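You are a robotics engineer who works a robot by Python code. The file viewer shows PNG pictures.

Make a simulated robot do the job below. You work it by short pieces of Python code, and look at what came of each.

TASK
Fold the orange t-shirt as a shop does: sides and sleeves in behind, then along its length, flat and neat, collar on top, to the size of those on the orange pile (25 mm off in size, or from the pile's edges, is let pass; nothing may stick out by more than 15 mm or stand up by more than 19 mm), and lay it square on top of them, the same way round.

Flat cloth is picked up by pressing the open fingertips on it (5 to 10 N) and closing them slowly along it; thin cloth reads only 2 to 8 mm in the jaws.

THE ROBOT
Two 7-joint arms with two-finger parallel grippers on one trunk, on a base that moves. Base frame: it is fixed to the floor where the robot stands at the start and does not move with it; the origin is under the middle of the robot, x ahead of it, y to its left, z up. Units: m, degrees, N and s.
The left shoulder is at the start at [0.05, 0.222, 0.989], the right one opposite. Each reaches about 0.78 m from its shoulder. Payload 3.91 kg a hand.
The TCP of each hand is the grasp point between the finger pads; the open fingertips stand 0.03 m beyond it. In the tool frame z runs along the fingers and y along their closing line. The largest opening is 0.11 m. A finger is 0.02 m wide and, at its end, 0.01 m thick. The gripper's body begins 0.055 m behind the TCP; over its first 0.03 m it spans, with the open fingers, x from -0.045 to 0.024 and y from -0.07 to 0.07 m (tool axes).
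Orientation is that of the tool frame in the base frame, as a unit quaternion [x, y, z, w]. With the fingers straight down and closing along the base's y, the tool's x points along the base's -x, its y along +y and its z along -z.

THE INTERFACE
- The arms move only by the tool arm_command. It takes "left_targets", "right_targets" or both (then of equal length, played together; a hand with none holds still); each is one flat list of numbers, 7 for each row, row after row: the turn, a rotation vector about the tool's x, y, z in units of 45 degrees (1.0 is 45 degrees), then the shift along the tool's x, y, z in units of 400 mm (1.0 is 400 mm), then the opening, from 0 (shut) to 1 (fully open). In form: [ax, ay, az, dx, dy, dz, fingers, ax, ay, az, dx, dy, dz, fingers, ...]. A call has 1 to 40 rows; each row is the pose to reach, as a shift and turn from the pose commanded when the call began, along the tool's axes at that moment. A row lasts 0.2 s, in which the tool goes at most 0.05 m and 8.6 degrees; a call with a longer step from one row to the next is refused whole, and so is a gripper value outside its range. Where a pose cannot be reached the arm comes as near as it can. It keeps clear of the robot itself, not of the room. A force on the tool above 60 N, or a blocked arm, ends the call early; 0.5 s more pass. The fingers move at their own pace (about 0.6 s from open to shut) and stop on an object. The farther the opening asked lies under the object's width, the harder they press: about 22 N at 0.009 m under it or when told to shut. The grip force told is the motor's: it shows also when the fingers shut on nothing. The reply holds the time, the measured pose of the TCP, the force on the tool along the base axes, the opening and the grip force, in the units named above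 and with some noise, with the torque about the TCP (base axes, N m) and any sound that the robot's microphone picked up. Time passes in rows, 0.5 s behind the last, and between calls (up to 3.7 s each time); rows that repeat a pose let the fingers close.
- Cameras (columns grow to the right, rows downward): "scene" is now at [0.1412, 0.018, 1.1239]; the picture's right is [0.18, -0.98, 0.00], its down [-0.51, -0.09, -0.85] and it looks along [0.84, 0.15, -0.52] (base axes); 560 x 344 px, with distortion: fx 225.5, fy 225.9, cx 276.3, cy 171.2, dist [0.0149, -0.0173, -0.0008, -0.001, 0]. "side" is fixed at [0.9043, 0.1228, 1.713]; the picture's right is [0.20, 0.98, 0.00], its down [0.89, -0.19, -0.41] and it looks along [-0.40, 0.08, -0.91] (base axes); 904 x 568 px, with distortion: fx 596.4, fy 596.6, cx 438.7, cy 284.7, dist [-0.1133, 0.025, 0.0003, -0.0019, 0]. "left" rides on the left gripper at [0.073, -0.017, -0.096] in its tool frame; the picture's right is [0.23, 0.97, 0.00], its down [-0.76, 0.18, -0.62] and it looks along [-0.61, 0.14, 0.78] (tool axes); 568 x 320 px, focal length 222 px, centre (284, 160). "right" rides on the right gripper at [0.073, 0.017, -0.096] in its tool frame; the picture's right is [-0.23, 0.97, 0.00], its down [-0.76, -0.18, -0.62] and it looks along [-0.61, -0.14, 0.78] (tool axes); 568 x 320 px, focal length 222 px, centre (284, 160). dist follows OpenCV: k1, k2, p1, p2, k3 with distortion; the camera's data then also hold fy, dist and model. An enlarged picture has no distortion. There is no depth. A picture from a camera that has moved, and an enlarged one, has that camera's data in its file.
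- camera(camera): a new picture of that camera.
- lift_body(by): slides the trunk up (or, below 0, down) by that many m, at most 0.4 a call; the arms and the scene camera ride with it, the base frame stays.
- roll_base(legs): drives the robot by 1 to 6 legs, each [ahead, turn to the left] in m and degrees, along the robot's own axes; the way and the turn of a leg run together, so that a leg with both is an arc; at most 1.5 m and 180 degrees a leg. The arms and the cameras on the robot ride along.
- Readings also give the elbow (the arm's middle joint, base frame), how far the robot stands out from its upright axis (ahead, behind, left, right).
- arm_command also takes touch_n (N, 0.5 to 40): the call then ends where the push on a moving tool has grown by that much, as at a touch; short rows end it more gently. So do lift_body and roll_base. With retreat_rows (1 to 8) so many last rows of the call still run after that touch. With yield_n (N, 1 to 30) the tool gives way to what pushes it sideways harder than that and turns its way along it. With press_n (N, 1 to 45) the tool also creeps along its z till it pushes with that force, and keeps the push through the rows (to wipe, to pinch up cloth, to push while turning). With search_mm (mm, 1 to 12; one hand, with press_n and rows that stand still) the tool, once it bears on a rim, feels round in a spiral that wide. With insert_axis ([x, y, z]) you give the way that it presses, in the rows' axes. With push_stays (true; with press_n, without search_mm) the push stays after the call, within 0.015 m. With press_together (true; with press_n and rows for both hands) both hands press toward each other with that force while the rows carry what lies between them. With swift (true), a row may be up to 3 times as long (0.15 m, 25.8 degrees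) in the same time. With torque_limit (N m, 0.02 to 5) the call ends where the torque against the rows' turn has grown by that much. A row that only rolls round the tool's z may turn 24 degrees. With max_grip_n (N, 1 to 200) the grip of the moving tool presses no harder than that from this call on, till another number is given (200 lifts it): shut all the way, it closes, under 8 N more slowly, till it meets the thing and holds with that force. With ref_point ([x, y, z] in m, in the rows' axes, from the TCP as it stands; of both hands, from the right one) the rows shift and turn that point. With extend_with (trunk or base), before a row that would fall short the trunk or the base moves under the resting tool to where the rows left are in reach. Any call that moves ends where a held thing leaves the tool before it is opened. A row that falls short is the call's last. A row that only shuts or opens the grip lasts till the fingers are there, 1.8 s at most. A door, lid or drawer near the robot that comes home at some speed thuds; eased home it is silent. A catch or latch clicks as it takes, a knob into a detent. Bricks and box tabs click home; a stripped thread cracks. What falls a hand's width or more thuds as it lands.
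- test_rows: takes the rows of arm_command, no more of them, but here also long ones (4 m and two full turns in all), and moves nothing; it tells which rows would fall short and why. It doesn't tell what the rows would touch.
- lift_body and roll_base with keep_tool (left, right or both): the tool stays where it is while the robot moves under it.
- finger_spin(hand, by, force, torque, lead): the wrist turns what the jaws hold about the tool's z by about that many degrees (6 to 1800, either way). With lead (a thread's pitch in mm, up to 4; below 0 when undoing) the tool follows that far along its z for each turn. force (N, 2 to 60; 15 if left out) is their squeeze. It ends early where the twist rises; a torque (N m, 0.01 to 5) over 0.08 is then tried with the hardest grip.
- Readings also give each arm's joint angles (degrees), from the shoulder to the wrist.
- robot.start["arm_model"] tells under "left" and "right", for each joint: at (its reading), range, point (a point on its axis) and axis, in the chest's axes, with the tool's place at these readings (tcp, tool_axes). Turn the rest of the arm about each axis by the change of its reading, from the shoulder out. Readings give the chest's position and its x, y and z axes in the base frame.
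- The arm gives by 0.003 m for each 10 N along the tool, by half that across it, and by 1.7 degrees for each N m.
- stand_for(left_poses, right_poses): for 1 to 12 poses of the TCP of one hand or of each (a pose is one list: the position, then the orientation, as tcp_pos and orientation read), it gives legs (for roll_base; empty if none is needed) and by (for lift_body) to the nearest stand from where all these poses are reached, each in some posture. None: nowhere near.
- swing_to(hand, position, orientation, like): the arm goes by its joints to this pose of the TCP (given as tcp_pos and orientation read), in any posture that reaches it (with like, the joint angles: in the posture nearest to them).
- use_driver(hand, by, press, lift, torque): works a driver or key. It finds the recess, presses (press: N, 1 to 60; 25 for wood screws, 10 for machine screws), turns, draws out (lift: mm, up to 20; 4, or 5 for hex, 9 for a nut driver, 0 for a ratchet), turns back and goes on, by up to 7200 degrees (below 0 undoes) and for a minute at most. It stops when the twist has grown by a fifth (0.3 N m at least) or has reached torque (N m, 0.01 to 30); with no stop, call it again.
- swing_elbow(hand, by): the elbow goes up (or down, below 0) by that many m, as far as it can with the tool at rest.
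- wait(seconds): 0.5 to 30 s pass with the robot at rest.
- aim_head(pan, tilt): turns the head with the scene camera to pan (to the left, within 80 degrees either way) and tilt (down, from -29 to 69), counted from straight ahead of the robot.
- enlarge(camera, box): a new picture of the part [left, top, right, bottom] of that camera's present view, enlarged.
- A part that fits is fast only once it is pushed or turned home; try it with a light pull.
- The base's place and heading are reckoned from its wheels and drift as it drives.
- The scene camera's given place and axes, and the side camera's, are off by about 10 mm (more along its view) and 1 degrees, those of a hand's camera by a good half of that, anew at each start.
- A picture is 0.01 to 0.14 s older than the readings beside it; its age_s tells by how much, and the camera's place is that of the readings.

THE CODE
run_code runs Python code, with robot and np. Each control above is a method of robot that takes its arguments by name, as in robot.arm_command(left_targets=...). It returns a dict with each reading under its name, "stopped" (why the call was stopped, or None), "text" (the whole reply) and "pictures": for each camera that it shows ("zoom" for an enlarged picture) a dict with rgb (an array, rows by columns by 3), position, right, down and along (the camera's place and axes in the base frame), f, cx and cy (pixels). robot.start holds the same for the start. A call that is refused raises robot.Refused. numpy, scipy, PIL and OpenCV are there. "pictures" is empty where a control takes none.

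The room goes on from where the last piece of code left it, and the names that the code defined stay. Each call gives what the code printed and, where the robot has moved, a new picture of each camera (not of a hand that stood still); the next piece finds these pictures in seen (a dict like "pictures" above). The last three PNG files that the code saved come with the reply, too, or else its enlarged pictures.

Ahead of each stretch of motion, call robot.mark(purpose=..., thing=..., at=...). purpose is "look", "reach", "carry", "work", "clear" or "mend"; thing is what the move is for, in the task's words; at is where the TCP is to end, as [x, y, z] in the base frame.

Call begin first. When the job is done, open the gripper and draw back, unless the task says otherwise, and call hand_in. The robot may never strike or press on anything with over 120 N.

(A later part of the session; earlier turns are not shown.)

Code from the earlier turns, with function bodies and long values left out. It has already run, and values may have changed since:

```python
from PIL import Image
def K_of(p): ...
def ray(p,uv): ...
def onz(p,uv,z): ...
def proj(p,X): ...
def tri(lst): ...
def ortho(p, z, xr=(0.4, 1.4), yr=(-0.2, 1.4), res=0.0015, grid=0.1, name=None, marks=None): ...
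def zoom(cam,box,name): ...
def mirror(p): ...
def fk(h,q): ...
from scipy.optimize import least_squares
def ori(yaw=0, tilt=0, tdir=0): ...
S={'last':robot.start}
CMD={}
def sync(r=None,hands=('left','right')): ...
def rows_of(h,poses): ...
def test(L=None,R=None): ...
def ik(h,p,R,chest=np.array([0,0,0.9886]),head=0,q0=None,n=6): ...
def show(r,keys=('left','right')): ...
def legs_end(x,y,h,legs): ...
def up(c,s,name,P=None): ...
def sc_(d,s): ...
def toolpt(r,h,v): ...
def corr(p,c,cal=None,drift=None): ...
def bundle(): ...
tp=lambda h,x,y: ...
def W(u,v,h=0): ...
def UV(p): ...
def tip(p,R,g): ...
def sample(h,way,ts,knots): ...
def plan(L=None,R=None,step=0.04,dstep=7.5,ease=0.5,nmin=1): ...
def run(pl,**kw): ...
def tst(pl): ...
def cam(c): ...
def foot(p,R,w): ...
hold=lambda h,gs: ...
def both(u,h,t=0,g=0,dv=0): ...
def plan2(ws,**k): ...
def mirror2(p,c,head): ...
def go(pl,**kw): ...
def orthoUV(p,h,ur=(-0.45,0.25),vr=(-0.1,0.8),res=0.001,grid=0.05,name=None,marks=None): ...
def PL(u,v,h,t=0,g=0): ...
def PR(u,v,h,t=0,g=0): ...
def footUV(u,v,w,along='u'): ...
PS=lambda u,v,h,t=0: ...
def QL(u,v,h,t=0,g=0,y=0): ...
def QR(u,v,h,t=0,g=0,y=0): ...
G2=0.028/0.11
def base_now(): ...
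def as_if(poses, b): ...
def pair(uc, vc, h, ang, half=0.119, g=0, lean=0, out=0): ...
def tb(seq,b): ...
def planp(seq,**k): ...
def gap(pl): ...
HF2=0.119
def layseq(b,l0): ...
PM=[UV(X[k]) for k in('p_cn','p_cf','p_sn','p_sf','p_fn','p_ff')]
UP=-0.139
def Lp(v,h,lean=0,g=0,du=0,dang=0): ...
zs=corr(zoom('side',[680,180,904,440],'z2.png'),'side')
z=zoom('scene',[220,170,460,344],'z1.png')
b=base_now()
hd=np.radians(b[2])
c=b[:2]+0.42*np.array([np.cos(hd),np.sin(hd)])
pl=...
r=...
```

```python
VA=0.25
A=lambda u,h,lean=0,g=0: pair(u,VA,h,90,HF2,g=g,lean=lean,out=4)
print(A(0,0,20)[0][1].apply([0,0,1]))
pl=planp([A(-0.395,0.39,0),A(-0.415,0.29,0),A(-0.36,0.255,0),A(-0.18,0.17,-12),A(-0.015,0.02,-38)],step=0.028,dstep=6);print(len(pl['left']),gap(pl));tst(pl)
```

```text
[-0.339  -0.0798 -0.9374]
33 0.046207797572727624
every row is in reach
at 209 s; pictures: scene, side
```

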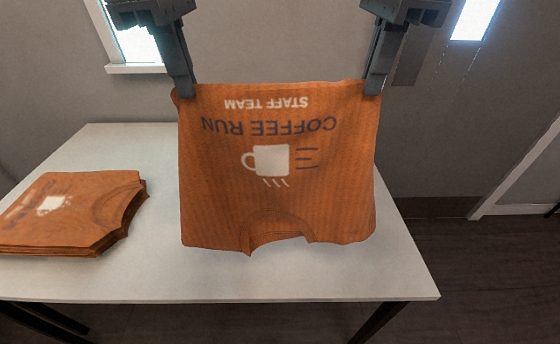

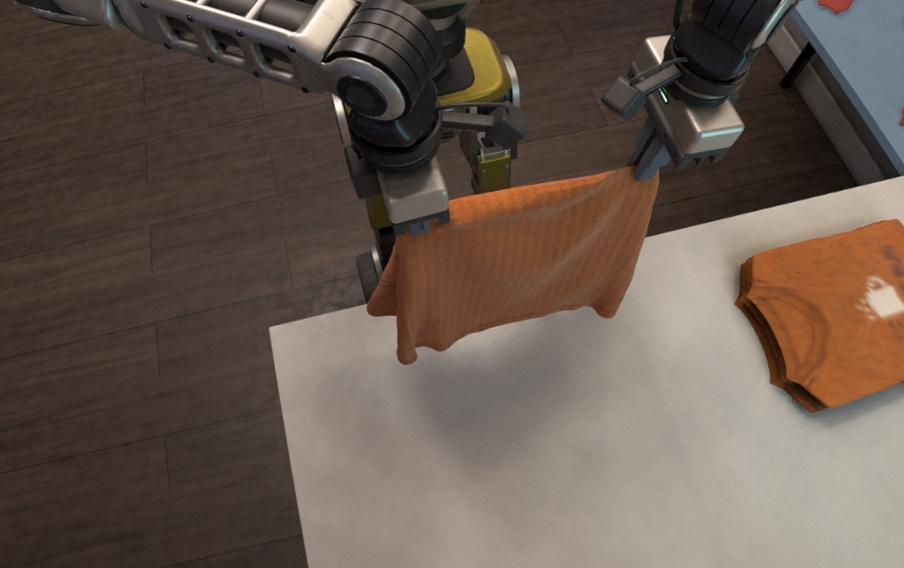

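```python
pl2=planp([A(-0.41,0.39,0),A(-0.43,0.29,0),A(-0.37,0.25,0),A(-0.18,0.17,-12),A(-0.015,0.022,-38)],step=0.028,dstep=6)
r=go(pl2) or go(pl)
robot.mark(purpose='clear',thing='orange t-shirt',at=list(map(float,W(-0.05,0.13,0.15))))
g=0.03/0.11
seq=[A(-0.012,0.027,-38,g),A(-0.010,0.032,-38,g),A(-0.010,0.04,-38,g),A(-0.012,0.06,-37,g),A(-0.022,0.09,-34,g),A(-0.05,0.115,-29,g)]
r=go({'left':[s[0] for s in seq],'right':[s[1] for s in seq]})
orthoUV(cam('side'),0.008,ur=(-0.42,0.1),vr=(-0.05,0.6),name='o1.png',res=0.0007);orthoUV(cam('scene'),0.008,ur=(-0.42,0.1),vr=(-0.05,0.6),name='o2.png',res=0.0007);
```

```text
t 216.6 stopped: None | base [0.1904, 0.261, 2.2] chest [0.1889, 0.2633, 1.2127]
  left [0.8447, 0.3334, 0.8243] F [1.0, -2.7, 4.0] w 0.0043 g 21.9 q [73.7, -1.7, -122.3, 35.7, -111.6, 30.0, -25.5]
  right [0.8515, 0.0911, 0.8238] F [-1.7, 0.7, 1.1] w 0.0053 g 22.3 q [77.1, 20.2, -122.3, 51.4, -114.9, 23.2, -28.7]
   ["left joints allow a turn about the tool's z of: [150.0, -210.0]", "right joints allow a turn about the tool's z of: [250.0, -160.0]", 'stops so far: 1']
t 219.0 stopped: None | base [0.1904, 0.261, 2.2] chest [0.1893, 0.2634, 1.2126]
  left [0.8144, 0.333, 0.9185] F [2.3, -2.8, 0.8] w 0.0304 g 0.0 q [89.0, 8.3, -117.5, 60.0, -102.7, 45.9, -27.2]
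  right [0.8216, 0.0903, 0.9185] F [-1.5, -0.2, -0.2] w 0.0304 g 0.1 q [91.5, 29.4, -119.6, 70.9, -101.3, 39.9, -37.6]
   ["left joints allow a turn about the tool's z of: [140.0, -210.0]", "right joints allow a turn about the tool's z of: [220.0, -130.0]", 'stops so far: 1']
at 219 s; pictures: scene, right, left, side, o1.png, o2.png
```

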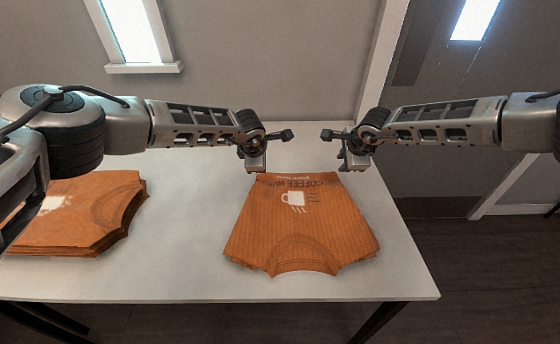

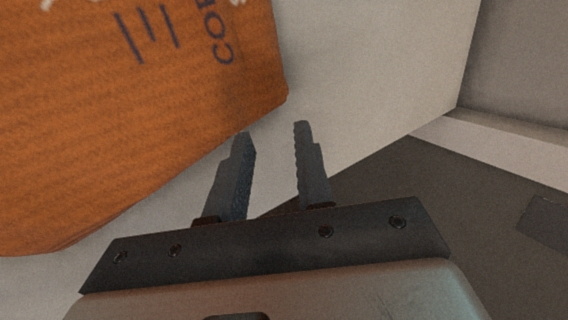

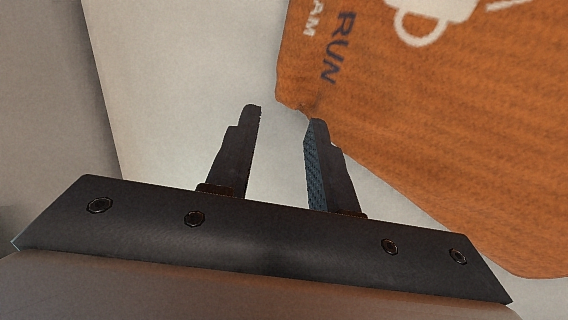

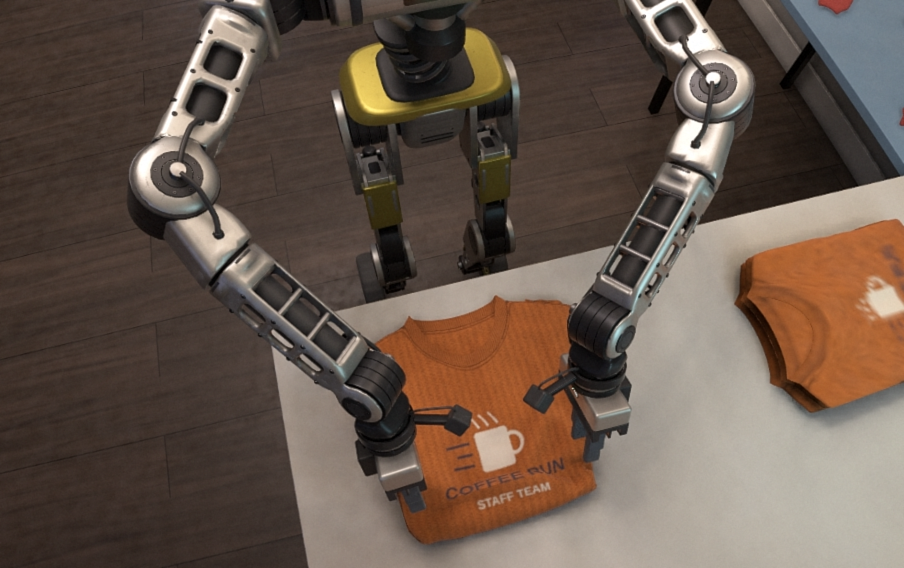

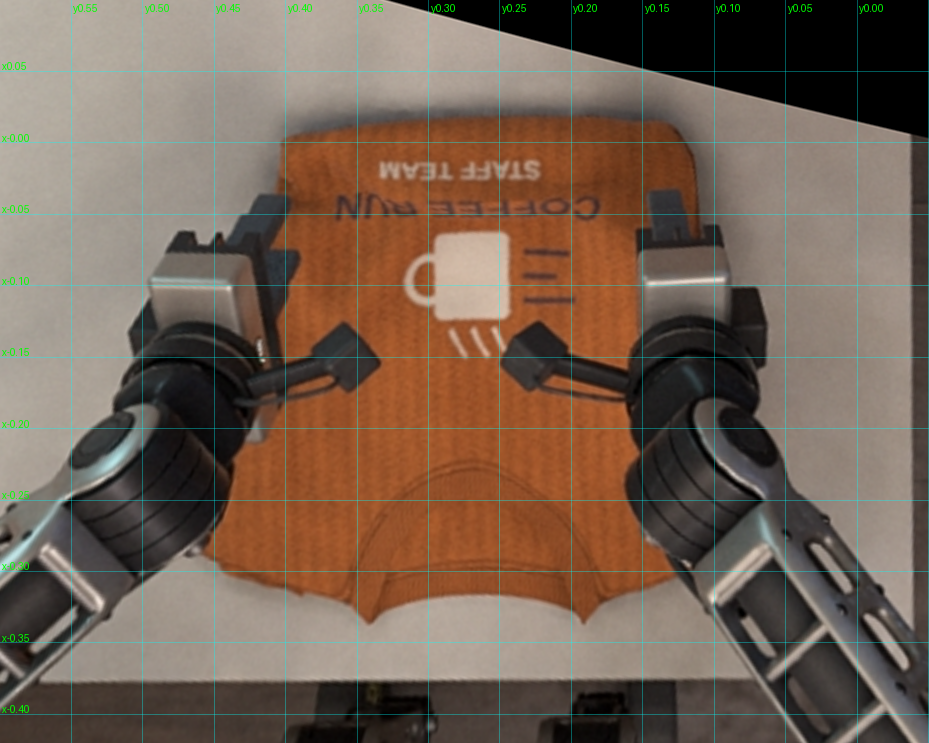

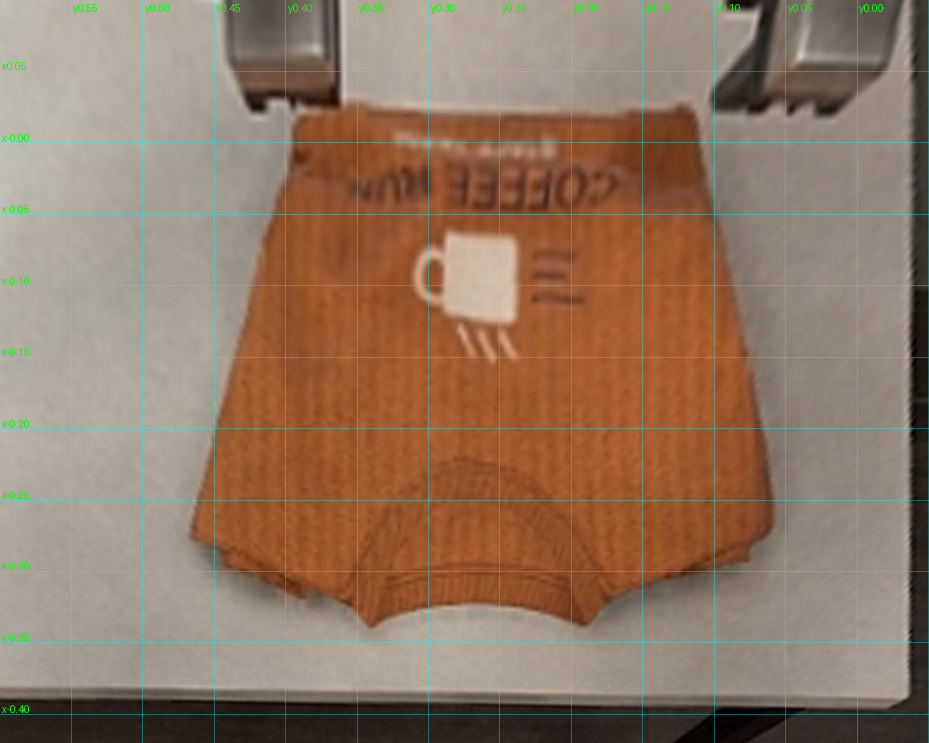

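```python
def HP(u,v,h,yaw,t=0,td=0,g=0): return tip(W(u,v,h),ori(yaw+1.7,t,td+1.7),g)
robot.mark(purpose='mend',thing='orange t-shirt',at=list(map(float,W(-0.251,0.45,0.04))))
pl=plan(L=[HP(-0.16,0.43,0.11,130,10,-30,G2),HP(-0.253,0.449,0.055,166,8,-104,G2)],R=[HP(-0.2,0.12,0.13,-135,10,0,G2),HP(-0.30,0.16,0.13,-175,0,0,G2)],step=0.04);print(gap(pl))
r=go(pl)
orthoUV(cam('left'),0.008,ur=(-0.36,-0.14),vr=(0.34,0.54),res=0.0004,grid=0.02,name='o1.png')
z=zoom('scene',[190,210,300,290],'z1.png');zoom('left',[160,20,400,170],'z2.png');
```

```text
0.05482180766351691
t 222.3 stopped: None | base [0.1904, 0.261, 2.2] chest [0.1894, 0.2633, 1.2129]
  left [0.6248, 0.409, 0.8615] F [0.4, -1.4, 1.8] w 0.0271 g 0.0 q [87.0, 32.5, -117.5, 92.3, -87.3, 55.4, 43.5]
  right [0.5857, 0.1145, 0.9365] F [-0.8, -0.7, 0.7] w 0.0274 g 0.1 q [99.8, 41.1, -119.3, 113.1, -92.0, 66.0, 65.9]
   ["left joints allow a turn about the tool's z of: [210.0, -130.0]", "right joints allow a turn about the tool's z of: [100.0, -230.0]", 'stops so far: 1']
at 222 s; pictures: scene, right, left, side, o1.png, z1.png, z2.png
```

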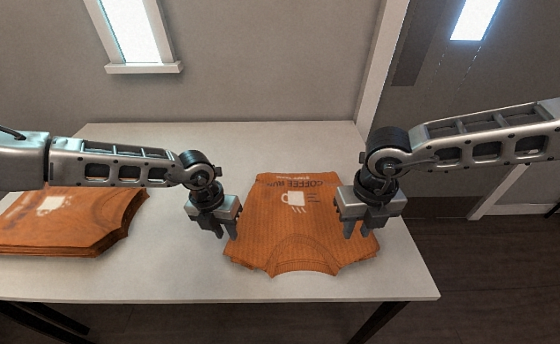

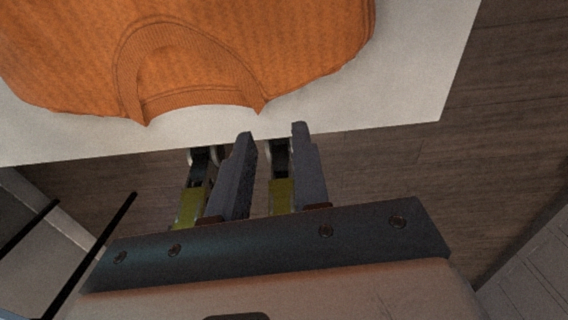

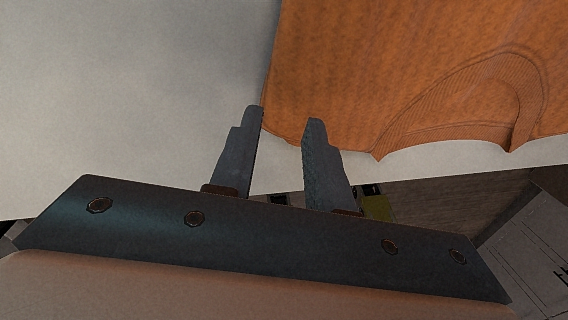

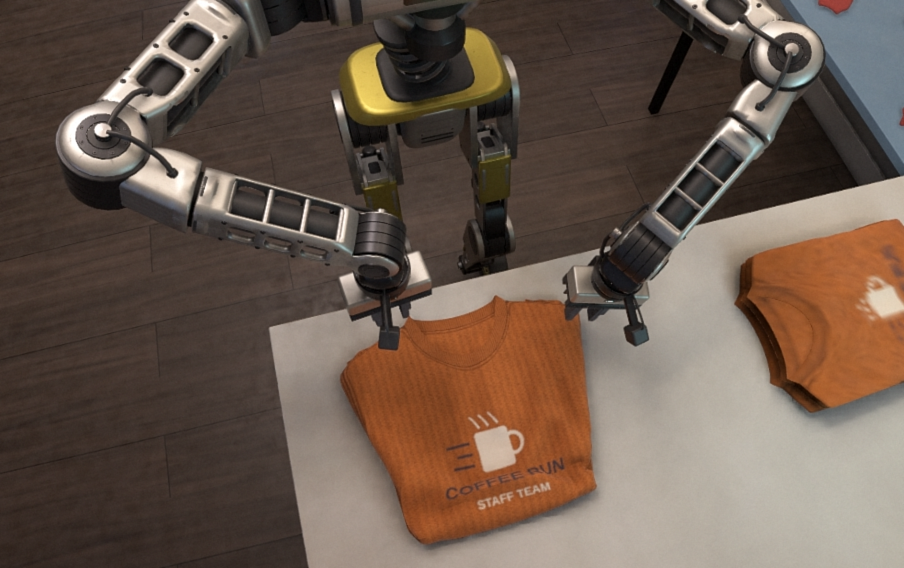

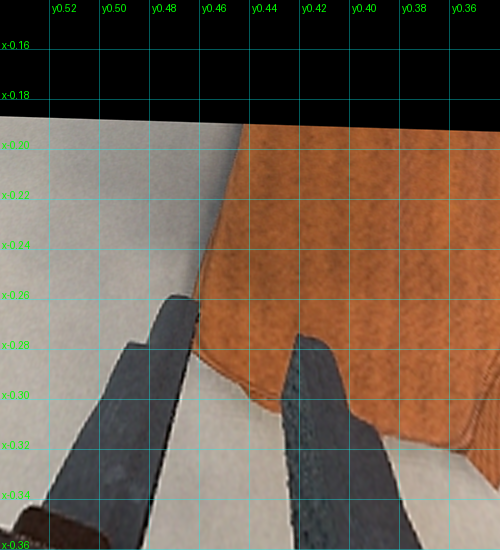

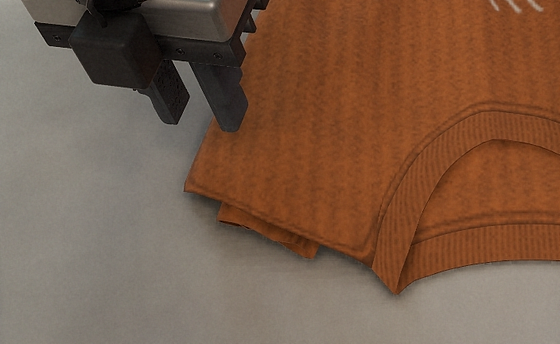

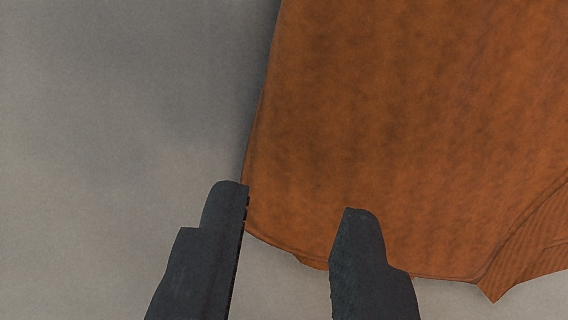

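```python
g=0.023/0.11
go(plan(L=[HP(-0.258,0.456,0.018,166,9,-104,g)],step=0.02))
r=run({'left':hold('left',[g]*8)},press_n=6);print(UV(toolpt(r,'left',[0,0,0.03])))
r=run({'left':hold('left',list(np.array([0.016,0.008,0,0])/0.11))},press_n=6)
r=go(plan(L=[HP(-0.258,0.46,0.05,166,5,-104,0),HP(-0.245,0.49,0.12,158,0,0,0)],step=0.02));sync()
z=zoom('scene',[160,190,320,290],'z1.png');
```

```text
t 223.3 stopped: None | base [0.1904, 0.261, 2.2] chest [0.1894, 0.2633, 1.2129]
  left [0.6196, 0.4165, 0.8245] F [0.3, -1.6, 0.9] w 0.0231 g 0.0 q [82.2, 32.6, -118.3, 89.3, -89.2, 51.3, 41.5]
   ["left joints allow a turn about the tool's z of: [210.0, -130.0]", 'stops so far: 1']
t 225.3 stopped: None | base [0.1904, 0.261, 2.2] chest [0.1893, 0.2633, 1.213]
  left [0.6191, 0.4149, 0.8134] F [-0.2, -1.2, 3.8] w 0.0234 g 0.4 q [80.8, 31.7, -118.5, 87.9, -89.8, 50.3, 41.3]
  synced left [ 0.0005 -0.0018 -0.0112]
   ["left joints allow a turn about the tool's z of: [210.0, -130.0]", 'stops so far: 1']
[-0.2576  0.4541  0.0068]
t 227.2 stopped: None | base [0.1904, 0.261, 2.2] chest [0.189, 0.2633, 1.2129]
  left [0.6193, 0.414, 0.8135] F [-1.7, -0.6, 6.4] w 0.0036 g 22.0 q [80.7, 31.7, -118.4, 87.9, -89.9, 50.2, 41.5]
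  synced left [ 0.0002 -0.0009  0.0001]
   ["left joints allow a turn about the tool's z of: [210.0, -130.0]", 'stops so far: 1']
t 229.0 stopped: None | base [0.1904, 0.261, 2.2] chest [0.1895, 0.2633, 1.2129]
  left [0.6298, 0.4462, 0.9257] F [0.2, -1.2, 0.9] w 0.0033 g 21.8 q [96.1, 36.6, -116.8, 98.4, -88.2, 66.7, 37.9]
   ["left joints allow a turn about the tool's z of: [210.0, -130.0]", 'stops so far: 1']
at 229 s; pictures: scene, left, side, z1.png
```

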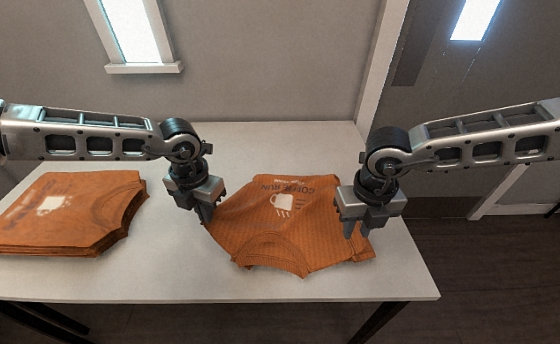

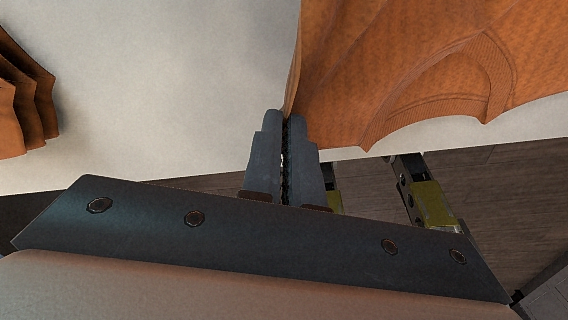

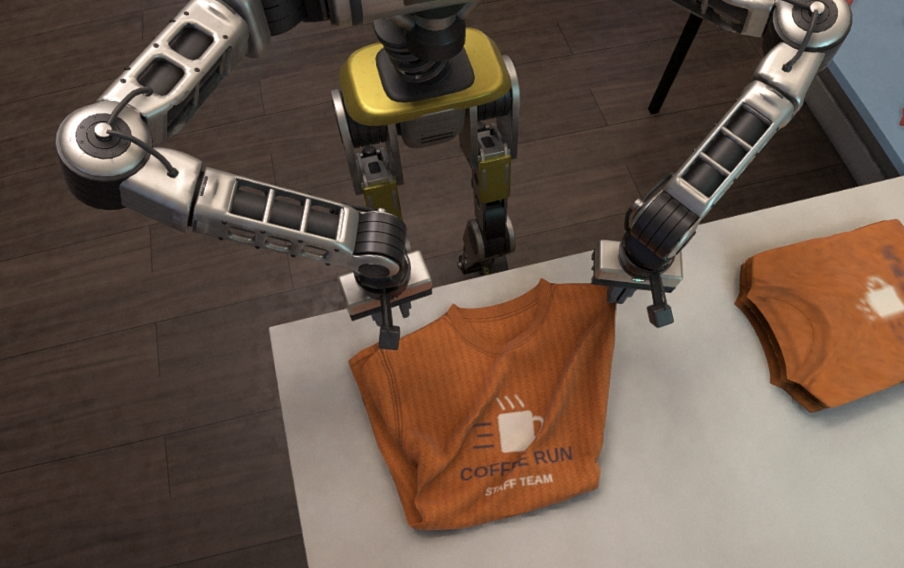

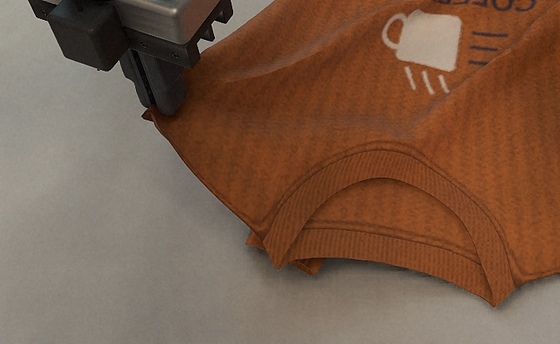

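```python
r=go(plan(L=[HP(-0.16,0.49,0.23,140,10,0,0),HP(-0.05,0.56,0.29,110,28,0,0)],step=0.025))
orthoUV(cam('side'),0.008,ur=(-0.42,0.1),vr=(-0.05,0.7),name='o1.png',res=0.0007);orthoUV(cam('scene'),0.008,ur=(-0.42,0.1),vr=(-0.05,0.7),name='o2.png',res=0.0007);
```

```text
t 232.2 stopped: None | base [0.1904, 0.261, 2.2] chest [0.1894, 0.2633, 1.2124]
  left [0.8079, 0.5223, 1.0938] F [0.3, -2.7, 0.4] w 0.0033 g 21.9 q [107.5, 36.6, -110.0, 74.6, -91.9, 62.4, -30.2]
   ["left joints allow a turn about the tool's z of: [140.0, -200.0]", 'stops so far: 1']
at 233 s; pictures: scene, left, side, o1.png, o2.png
```

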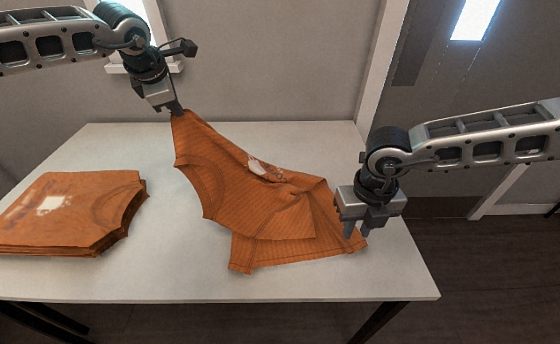

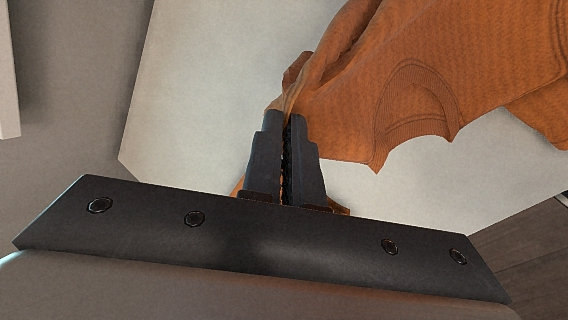

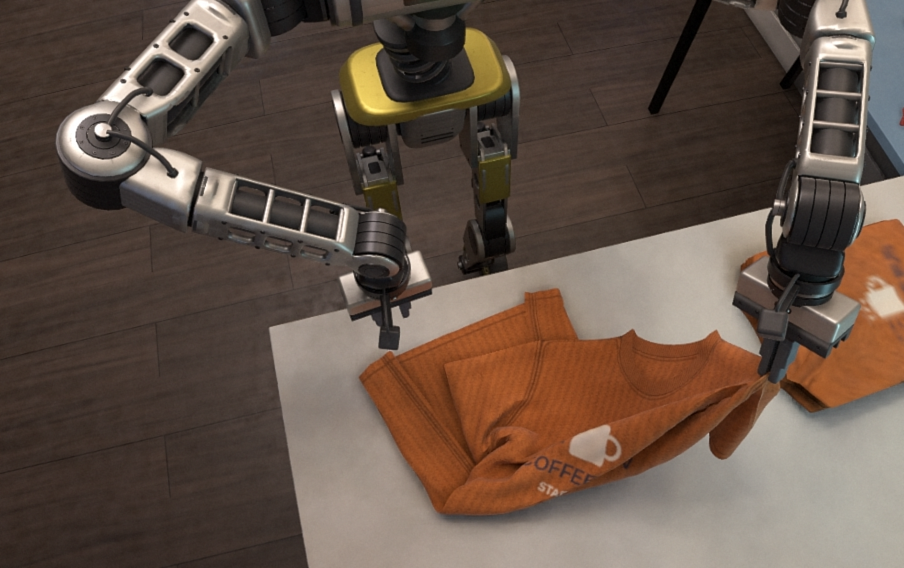

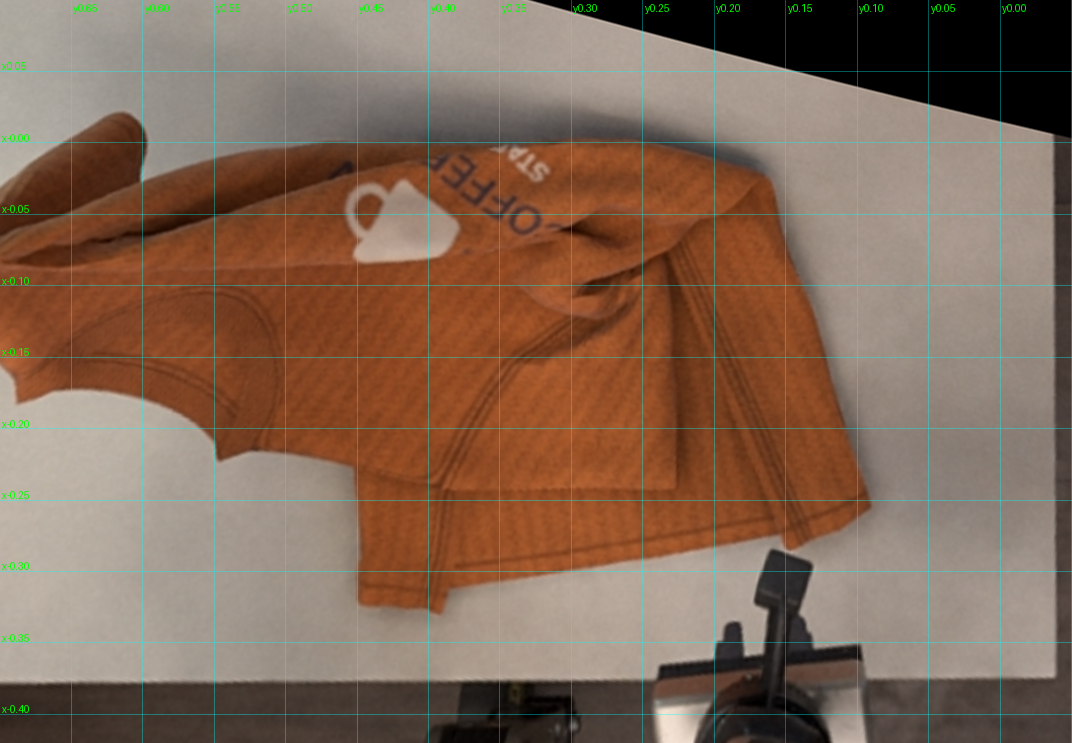

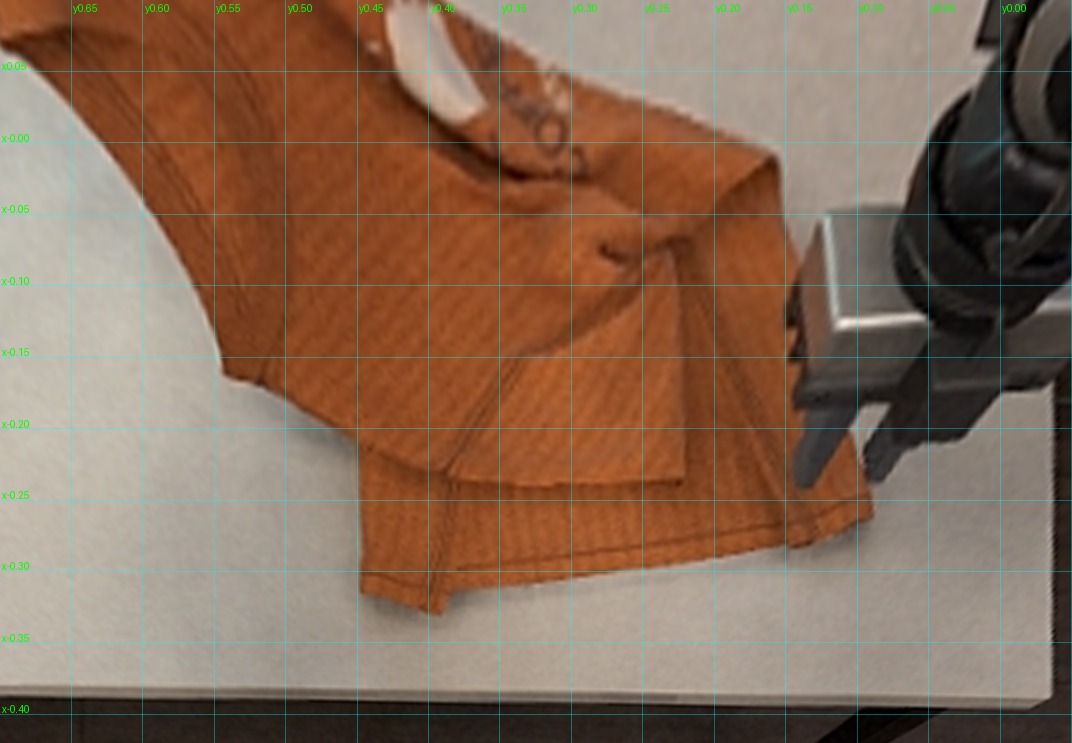

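```python
import inspect
ps=cam('side'); pc=cam('scene')
from PIL import Image
Image.fromarray(ps['rgb']).save('side.png'); Image.fromarray(pc['rgb']).resize((1120,688)).save('scene.png')
```

```text
at 234 s; pictures: side.png, scene.png
```

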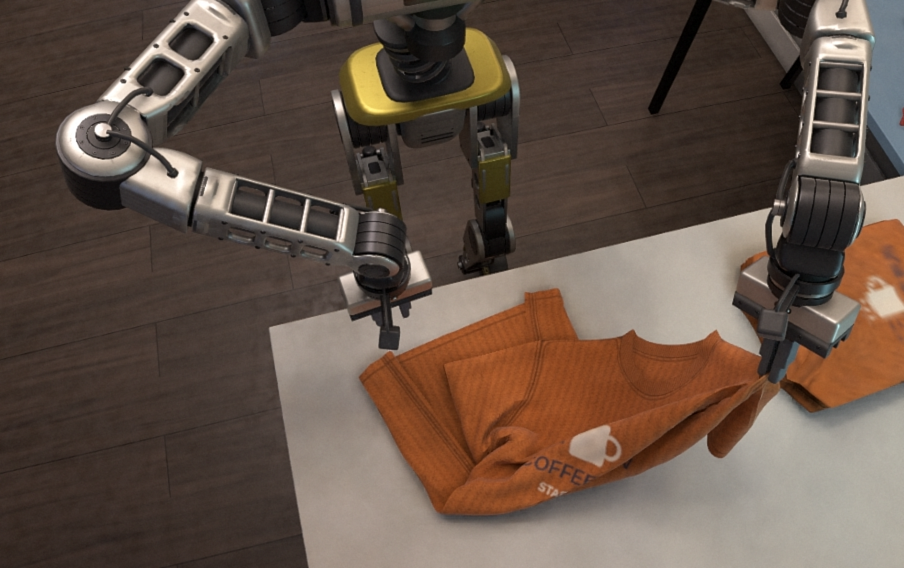

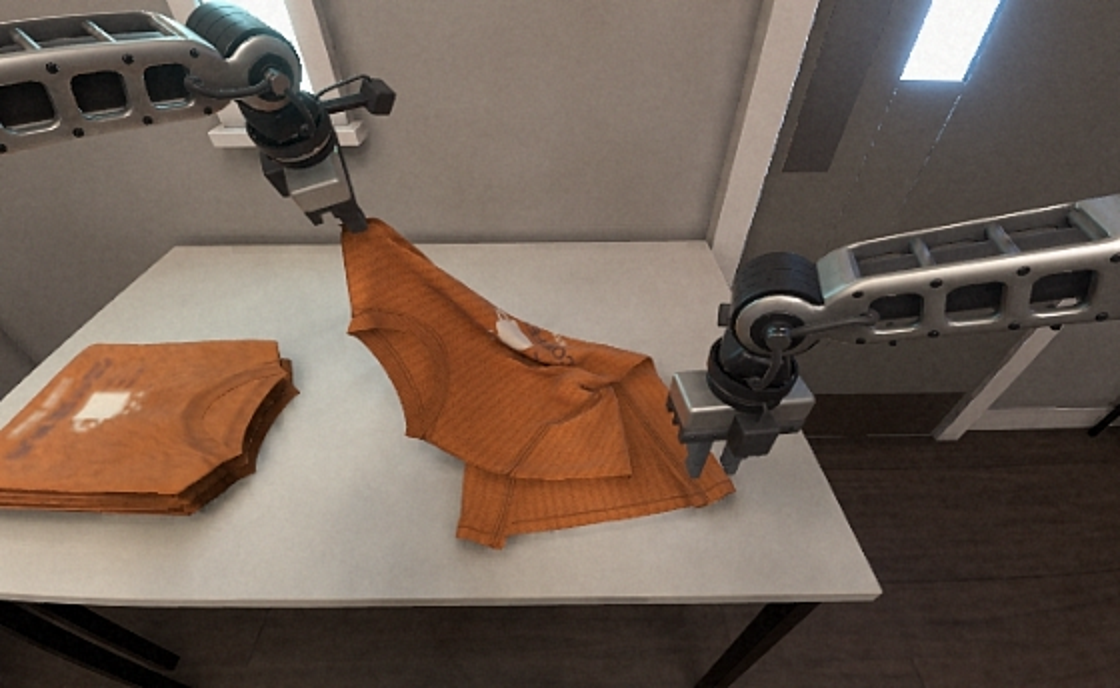

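```python
pz=zoom('scene',[200,200,320,290],'z.png'); pz=corr(pz,'scene')
o=orthoUV(pz,0.006,ur=(-0.40,-0.15),vr=(0.30,0.55),res=0.0004,grid=0.02,name='o1.png')
pz2=corr(zoom('side',[470,260,630,380],'z2.png'),'side')
o=orthoUV(pz2,0.006,ur=(-0.40,-0.15),vr=(0.30,0.55),res=0.0004,grid=0.02,name='o2.png')
pr=cam('right'); Image.fromarray(pr['rgb']).resize((1136,640)).save('r.png')
print(CMD)
```

```text
{'left': [array([0.8083, 0.5219, 1.0935]), Rotation.from_matrix(array([[ 0.3297, -0.8192,  0.4693],
                            [-0.9303, -0.3665,  0.0139],
                            [ 0.1606, -0.4412, -0.8829]])), np.float64(0.0)], 'right': [array([0.5856, 0.1146, 0.9365]), Rotation.from_matrix(array([[ 0.9933,  0.1158, -0.0001],
                            [ 0.1158, -0.9933,  0.002 ],
                            [ 0.0001, -0.002 , -1.    ]])), np.float64(0.2545454545454546)]}
at 234 s; pictures: z2.png, o2.png, r.png
```

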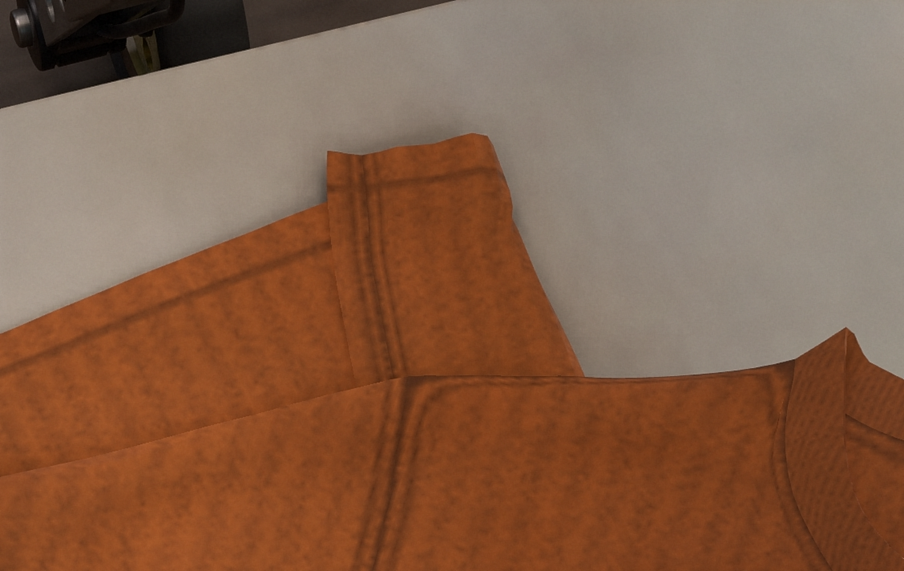

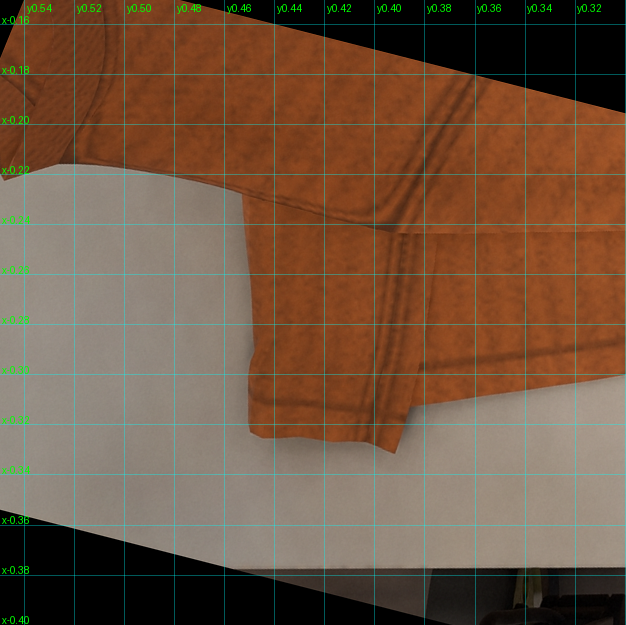

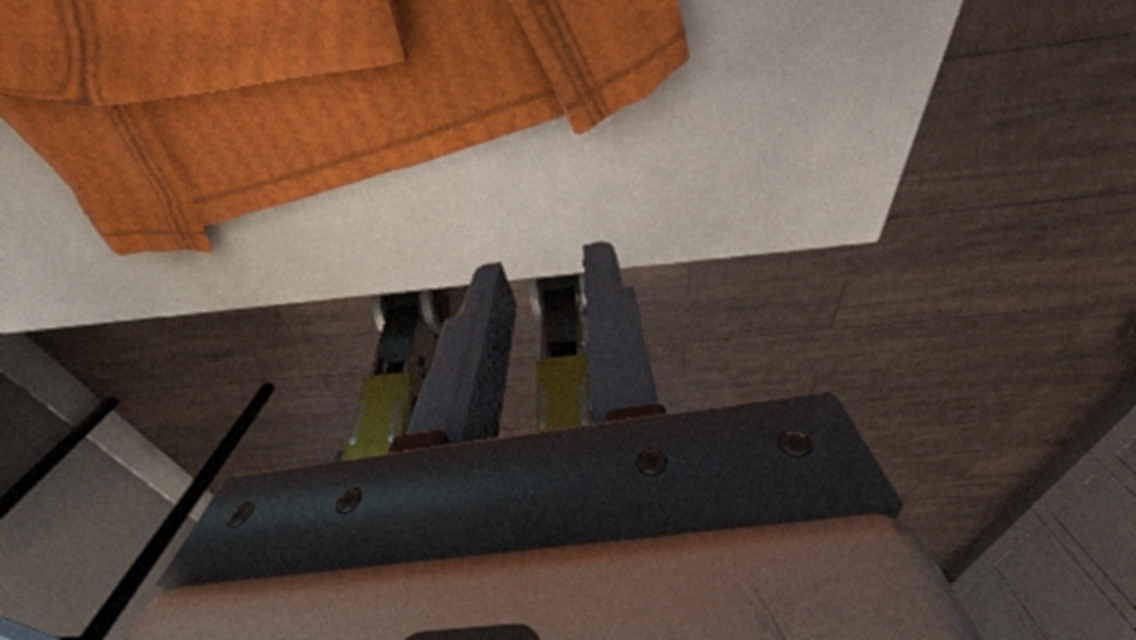

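```python
pl_=cam('left'); Image.fromarray(pl_['rgb']).resize((1136,640)).save('l.png')
z=zoom('side',[660,300,860,470],'z1.png'); z=zoom('scene',[140,80,300,230],'z2.png')
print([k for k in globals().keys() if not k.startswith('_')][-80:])
print(S['last']['left_joint angles'] if 'left_joint angles' in S['last'] else None)
print([(j['at'],j['range']) for j in robot.start['arm_model']['left']['joints']] if 'joints' in robot.start['arm_model']['left'] else robot.start['arm_model']['left'])
```

```text
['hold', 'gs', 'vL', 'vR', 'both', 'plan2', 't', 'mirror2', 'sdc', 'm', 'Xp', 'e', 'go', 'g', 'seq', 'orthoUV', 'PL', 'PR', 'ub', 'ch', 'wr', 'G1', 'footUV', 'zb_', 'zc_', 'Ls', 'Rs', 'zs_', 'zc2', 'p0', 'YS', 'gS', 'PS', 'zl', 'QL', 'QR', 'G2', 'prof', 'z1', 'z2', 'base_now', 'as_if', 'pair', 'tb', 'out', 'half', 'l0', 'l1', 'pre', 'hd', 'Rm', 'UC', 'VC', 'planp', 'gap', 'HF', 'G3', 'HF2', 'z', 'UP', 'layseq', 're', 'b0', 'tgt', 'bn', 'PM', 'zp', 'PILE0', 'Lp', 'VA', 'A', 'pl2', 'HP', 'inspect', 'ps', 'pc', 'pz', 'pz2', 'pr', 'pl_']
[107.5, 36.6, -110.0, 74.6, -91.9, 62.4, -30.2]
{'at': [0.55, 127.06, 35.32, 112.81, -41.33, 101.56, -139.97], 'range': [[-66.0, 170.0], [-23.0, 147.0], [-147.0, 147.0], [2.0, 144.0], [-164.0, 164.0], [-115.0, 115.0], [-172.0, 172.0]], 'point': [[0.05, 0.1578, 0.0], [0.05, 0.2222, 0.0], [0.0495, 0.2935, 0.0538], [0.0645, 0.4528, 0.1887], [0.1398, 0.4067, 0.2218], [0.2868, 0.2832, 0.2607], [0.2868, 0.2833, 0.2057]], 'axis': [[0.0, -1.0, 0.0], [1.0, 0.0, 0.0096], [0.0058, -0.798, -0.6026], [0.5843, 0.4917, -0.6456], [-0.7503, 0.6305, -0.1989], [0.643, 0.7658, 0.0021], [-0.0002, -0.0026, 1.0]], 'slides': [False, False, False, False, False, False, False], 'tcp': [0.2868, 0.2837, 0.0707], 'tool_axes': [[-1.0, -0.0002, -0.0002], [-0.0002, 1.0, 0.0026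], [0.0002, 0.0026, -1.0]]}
at 234 s; pictures: l.png, z1.png, z2.png
```

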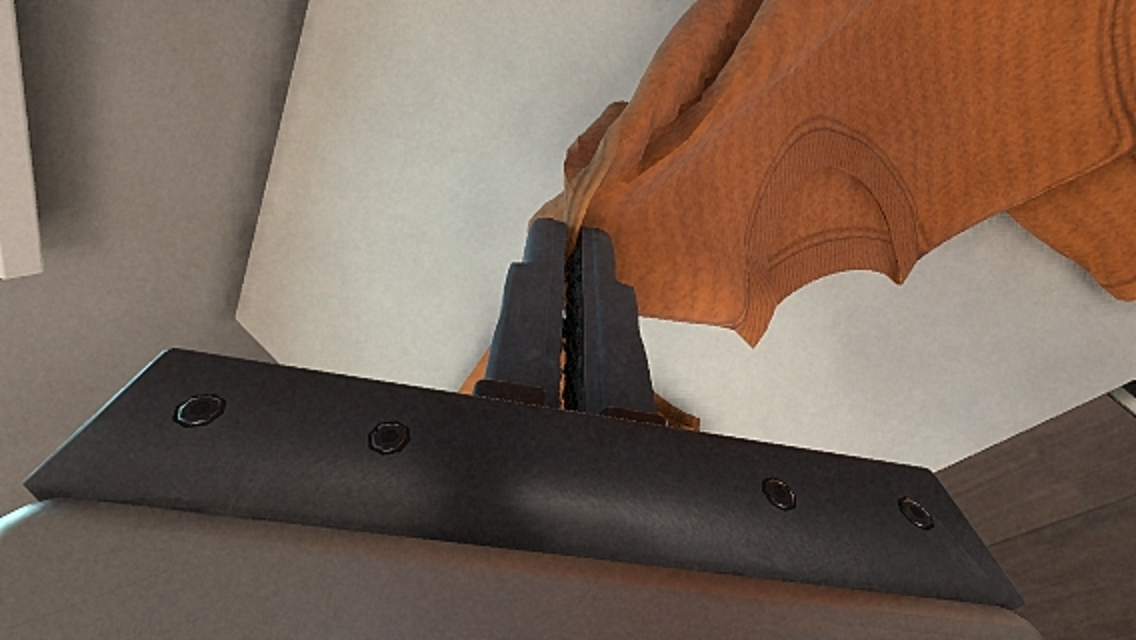

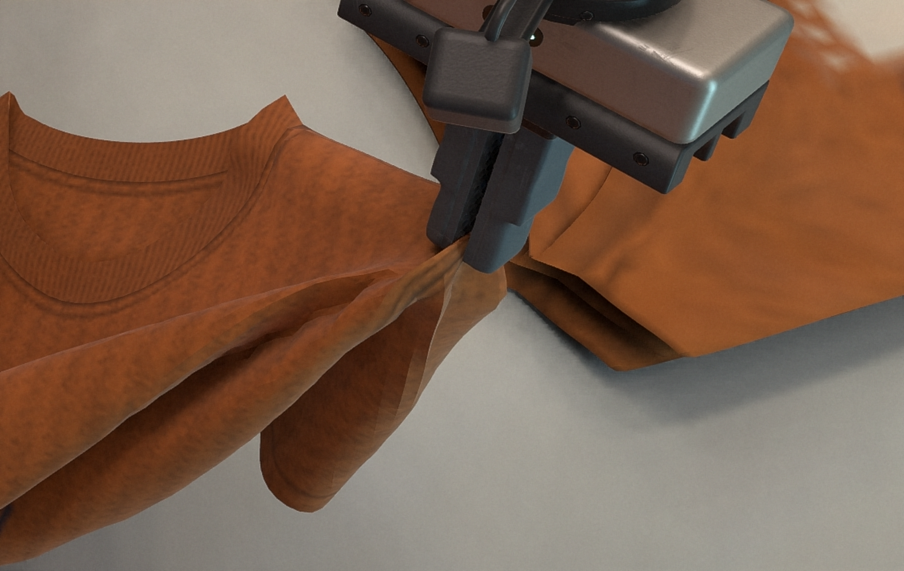

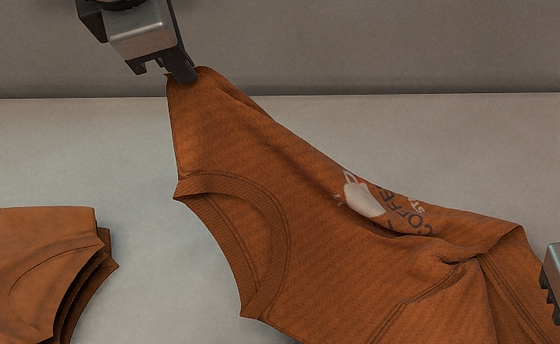

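```python
pr=cam('right')
o=orthoUV(pr,0.007,ur=(-0.36,-0.10),vr=(0.03,0.29),res=0.0004,grid=0.02,name='o1.png')
pz2=corr(zoom('side',[340,330,480,440],'z2.png'),'side')
ps=cam('side')
pz3=corr(zoom('side',[340,270,800,540],'z3.png'),'side')
o=orthoUV(pz3,0.008,ur=(-0.40,0.15),vr=(0.0,0.8),res=0.0008,grid=0.05,name='o2.png')
Image.open('z2.png').save('z2b.png'); Image.open('o1.png').save('o1b.png'); Image.open('o2.png').save('o2b.png')
```

```text
at 234 s; pictures: z2b.png, o1b.png, o2b.png
```

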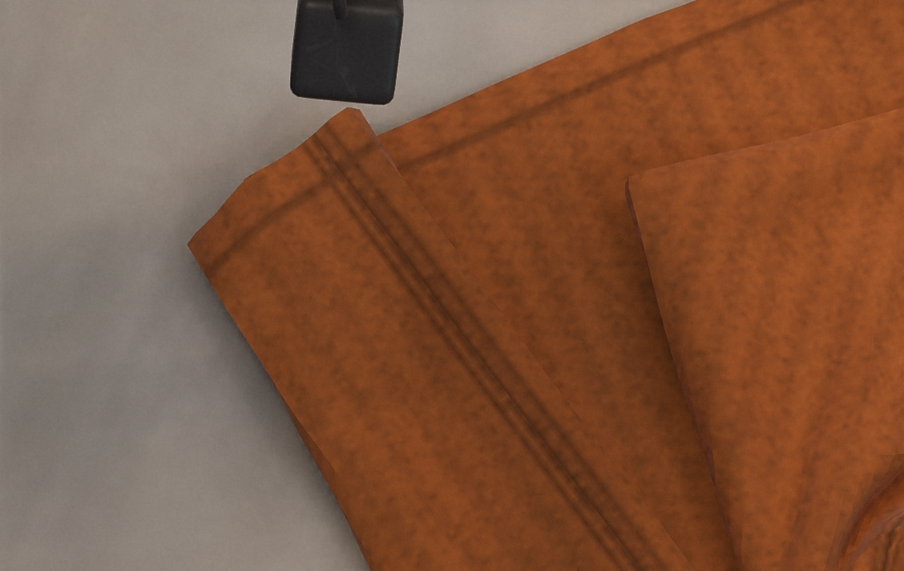

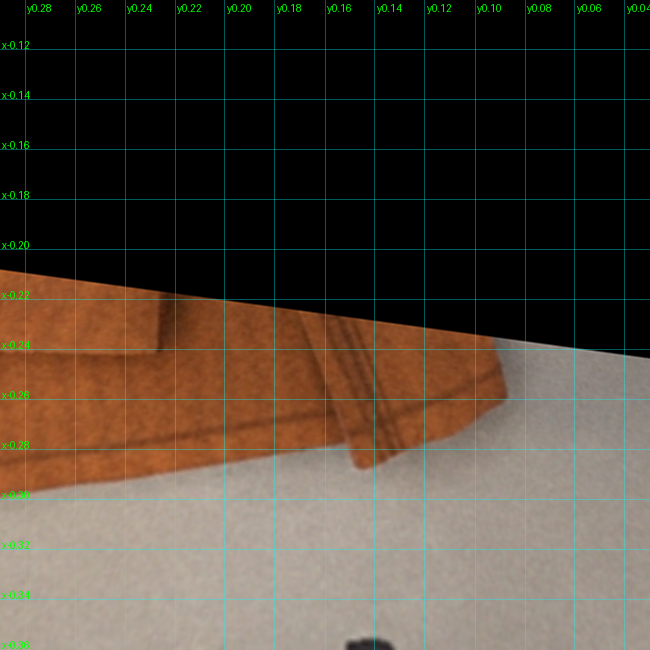

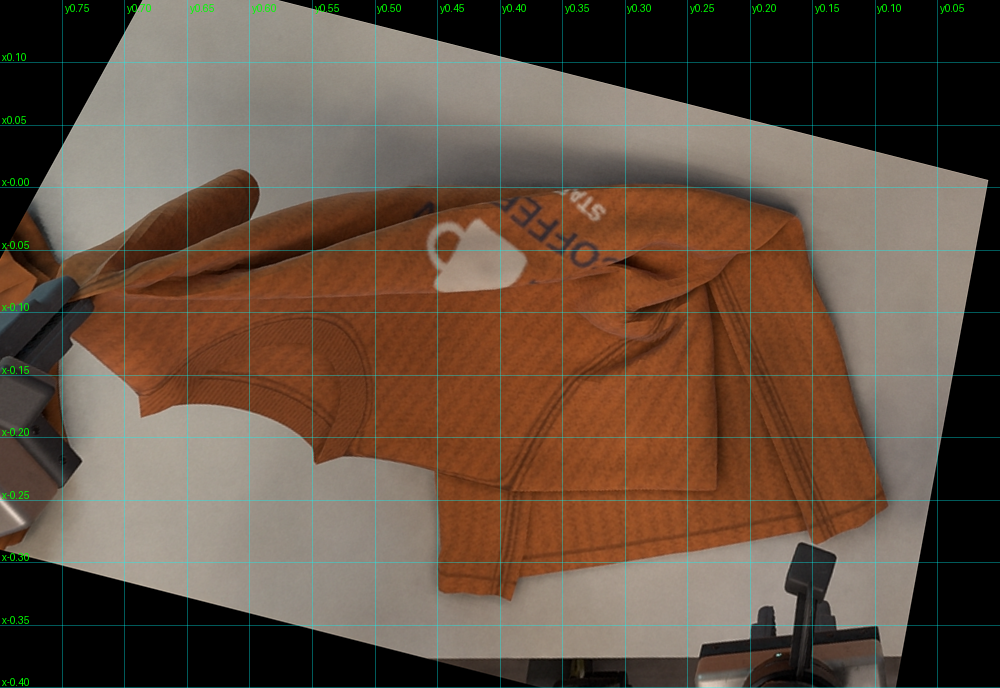

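```python
p0s=corr(dict(robot.start['pictures']['side']),'side')
o=orthoUV(p0s,0.005,ur=(-0.40,0.42),vr=(-0.05,0.85),res=0.0008,grid=0.05,name='o1.png')
```

```text
at 234 s; pictures: o1.png
```

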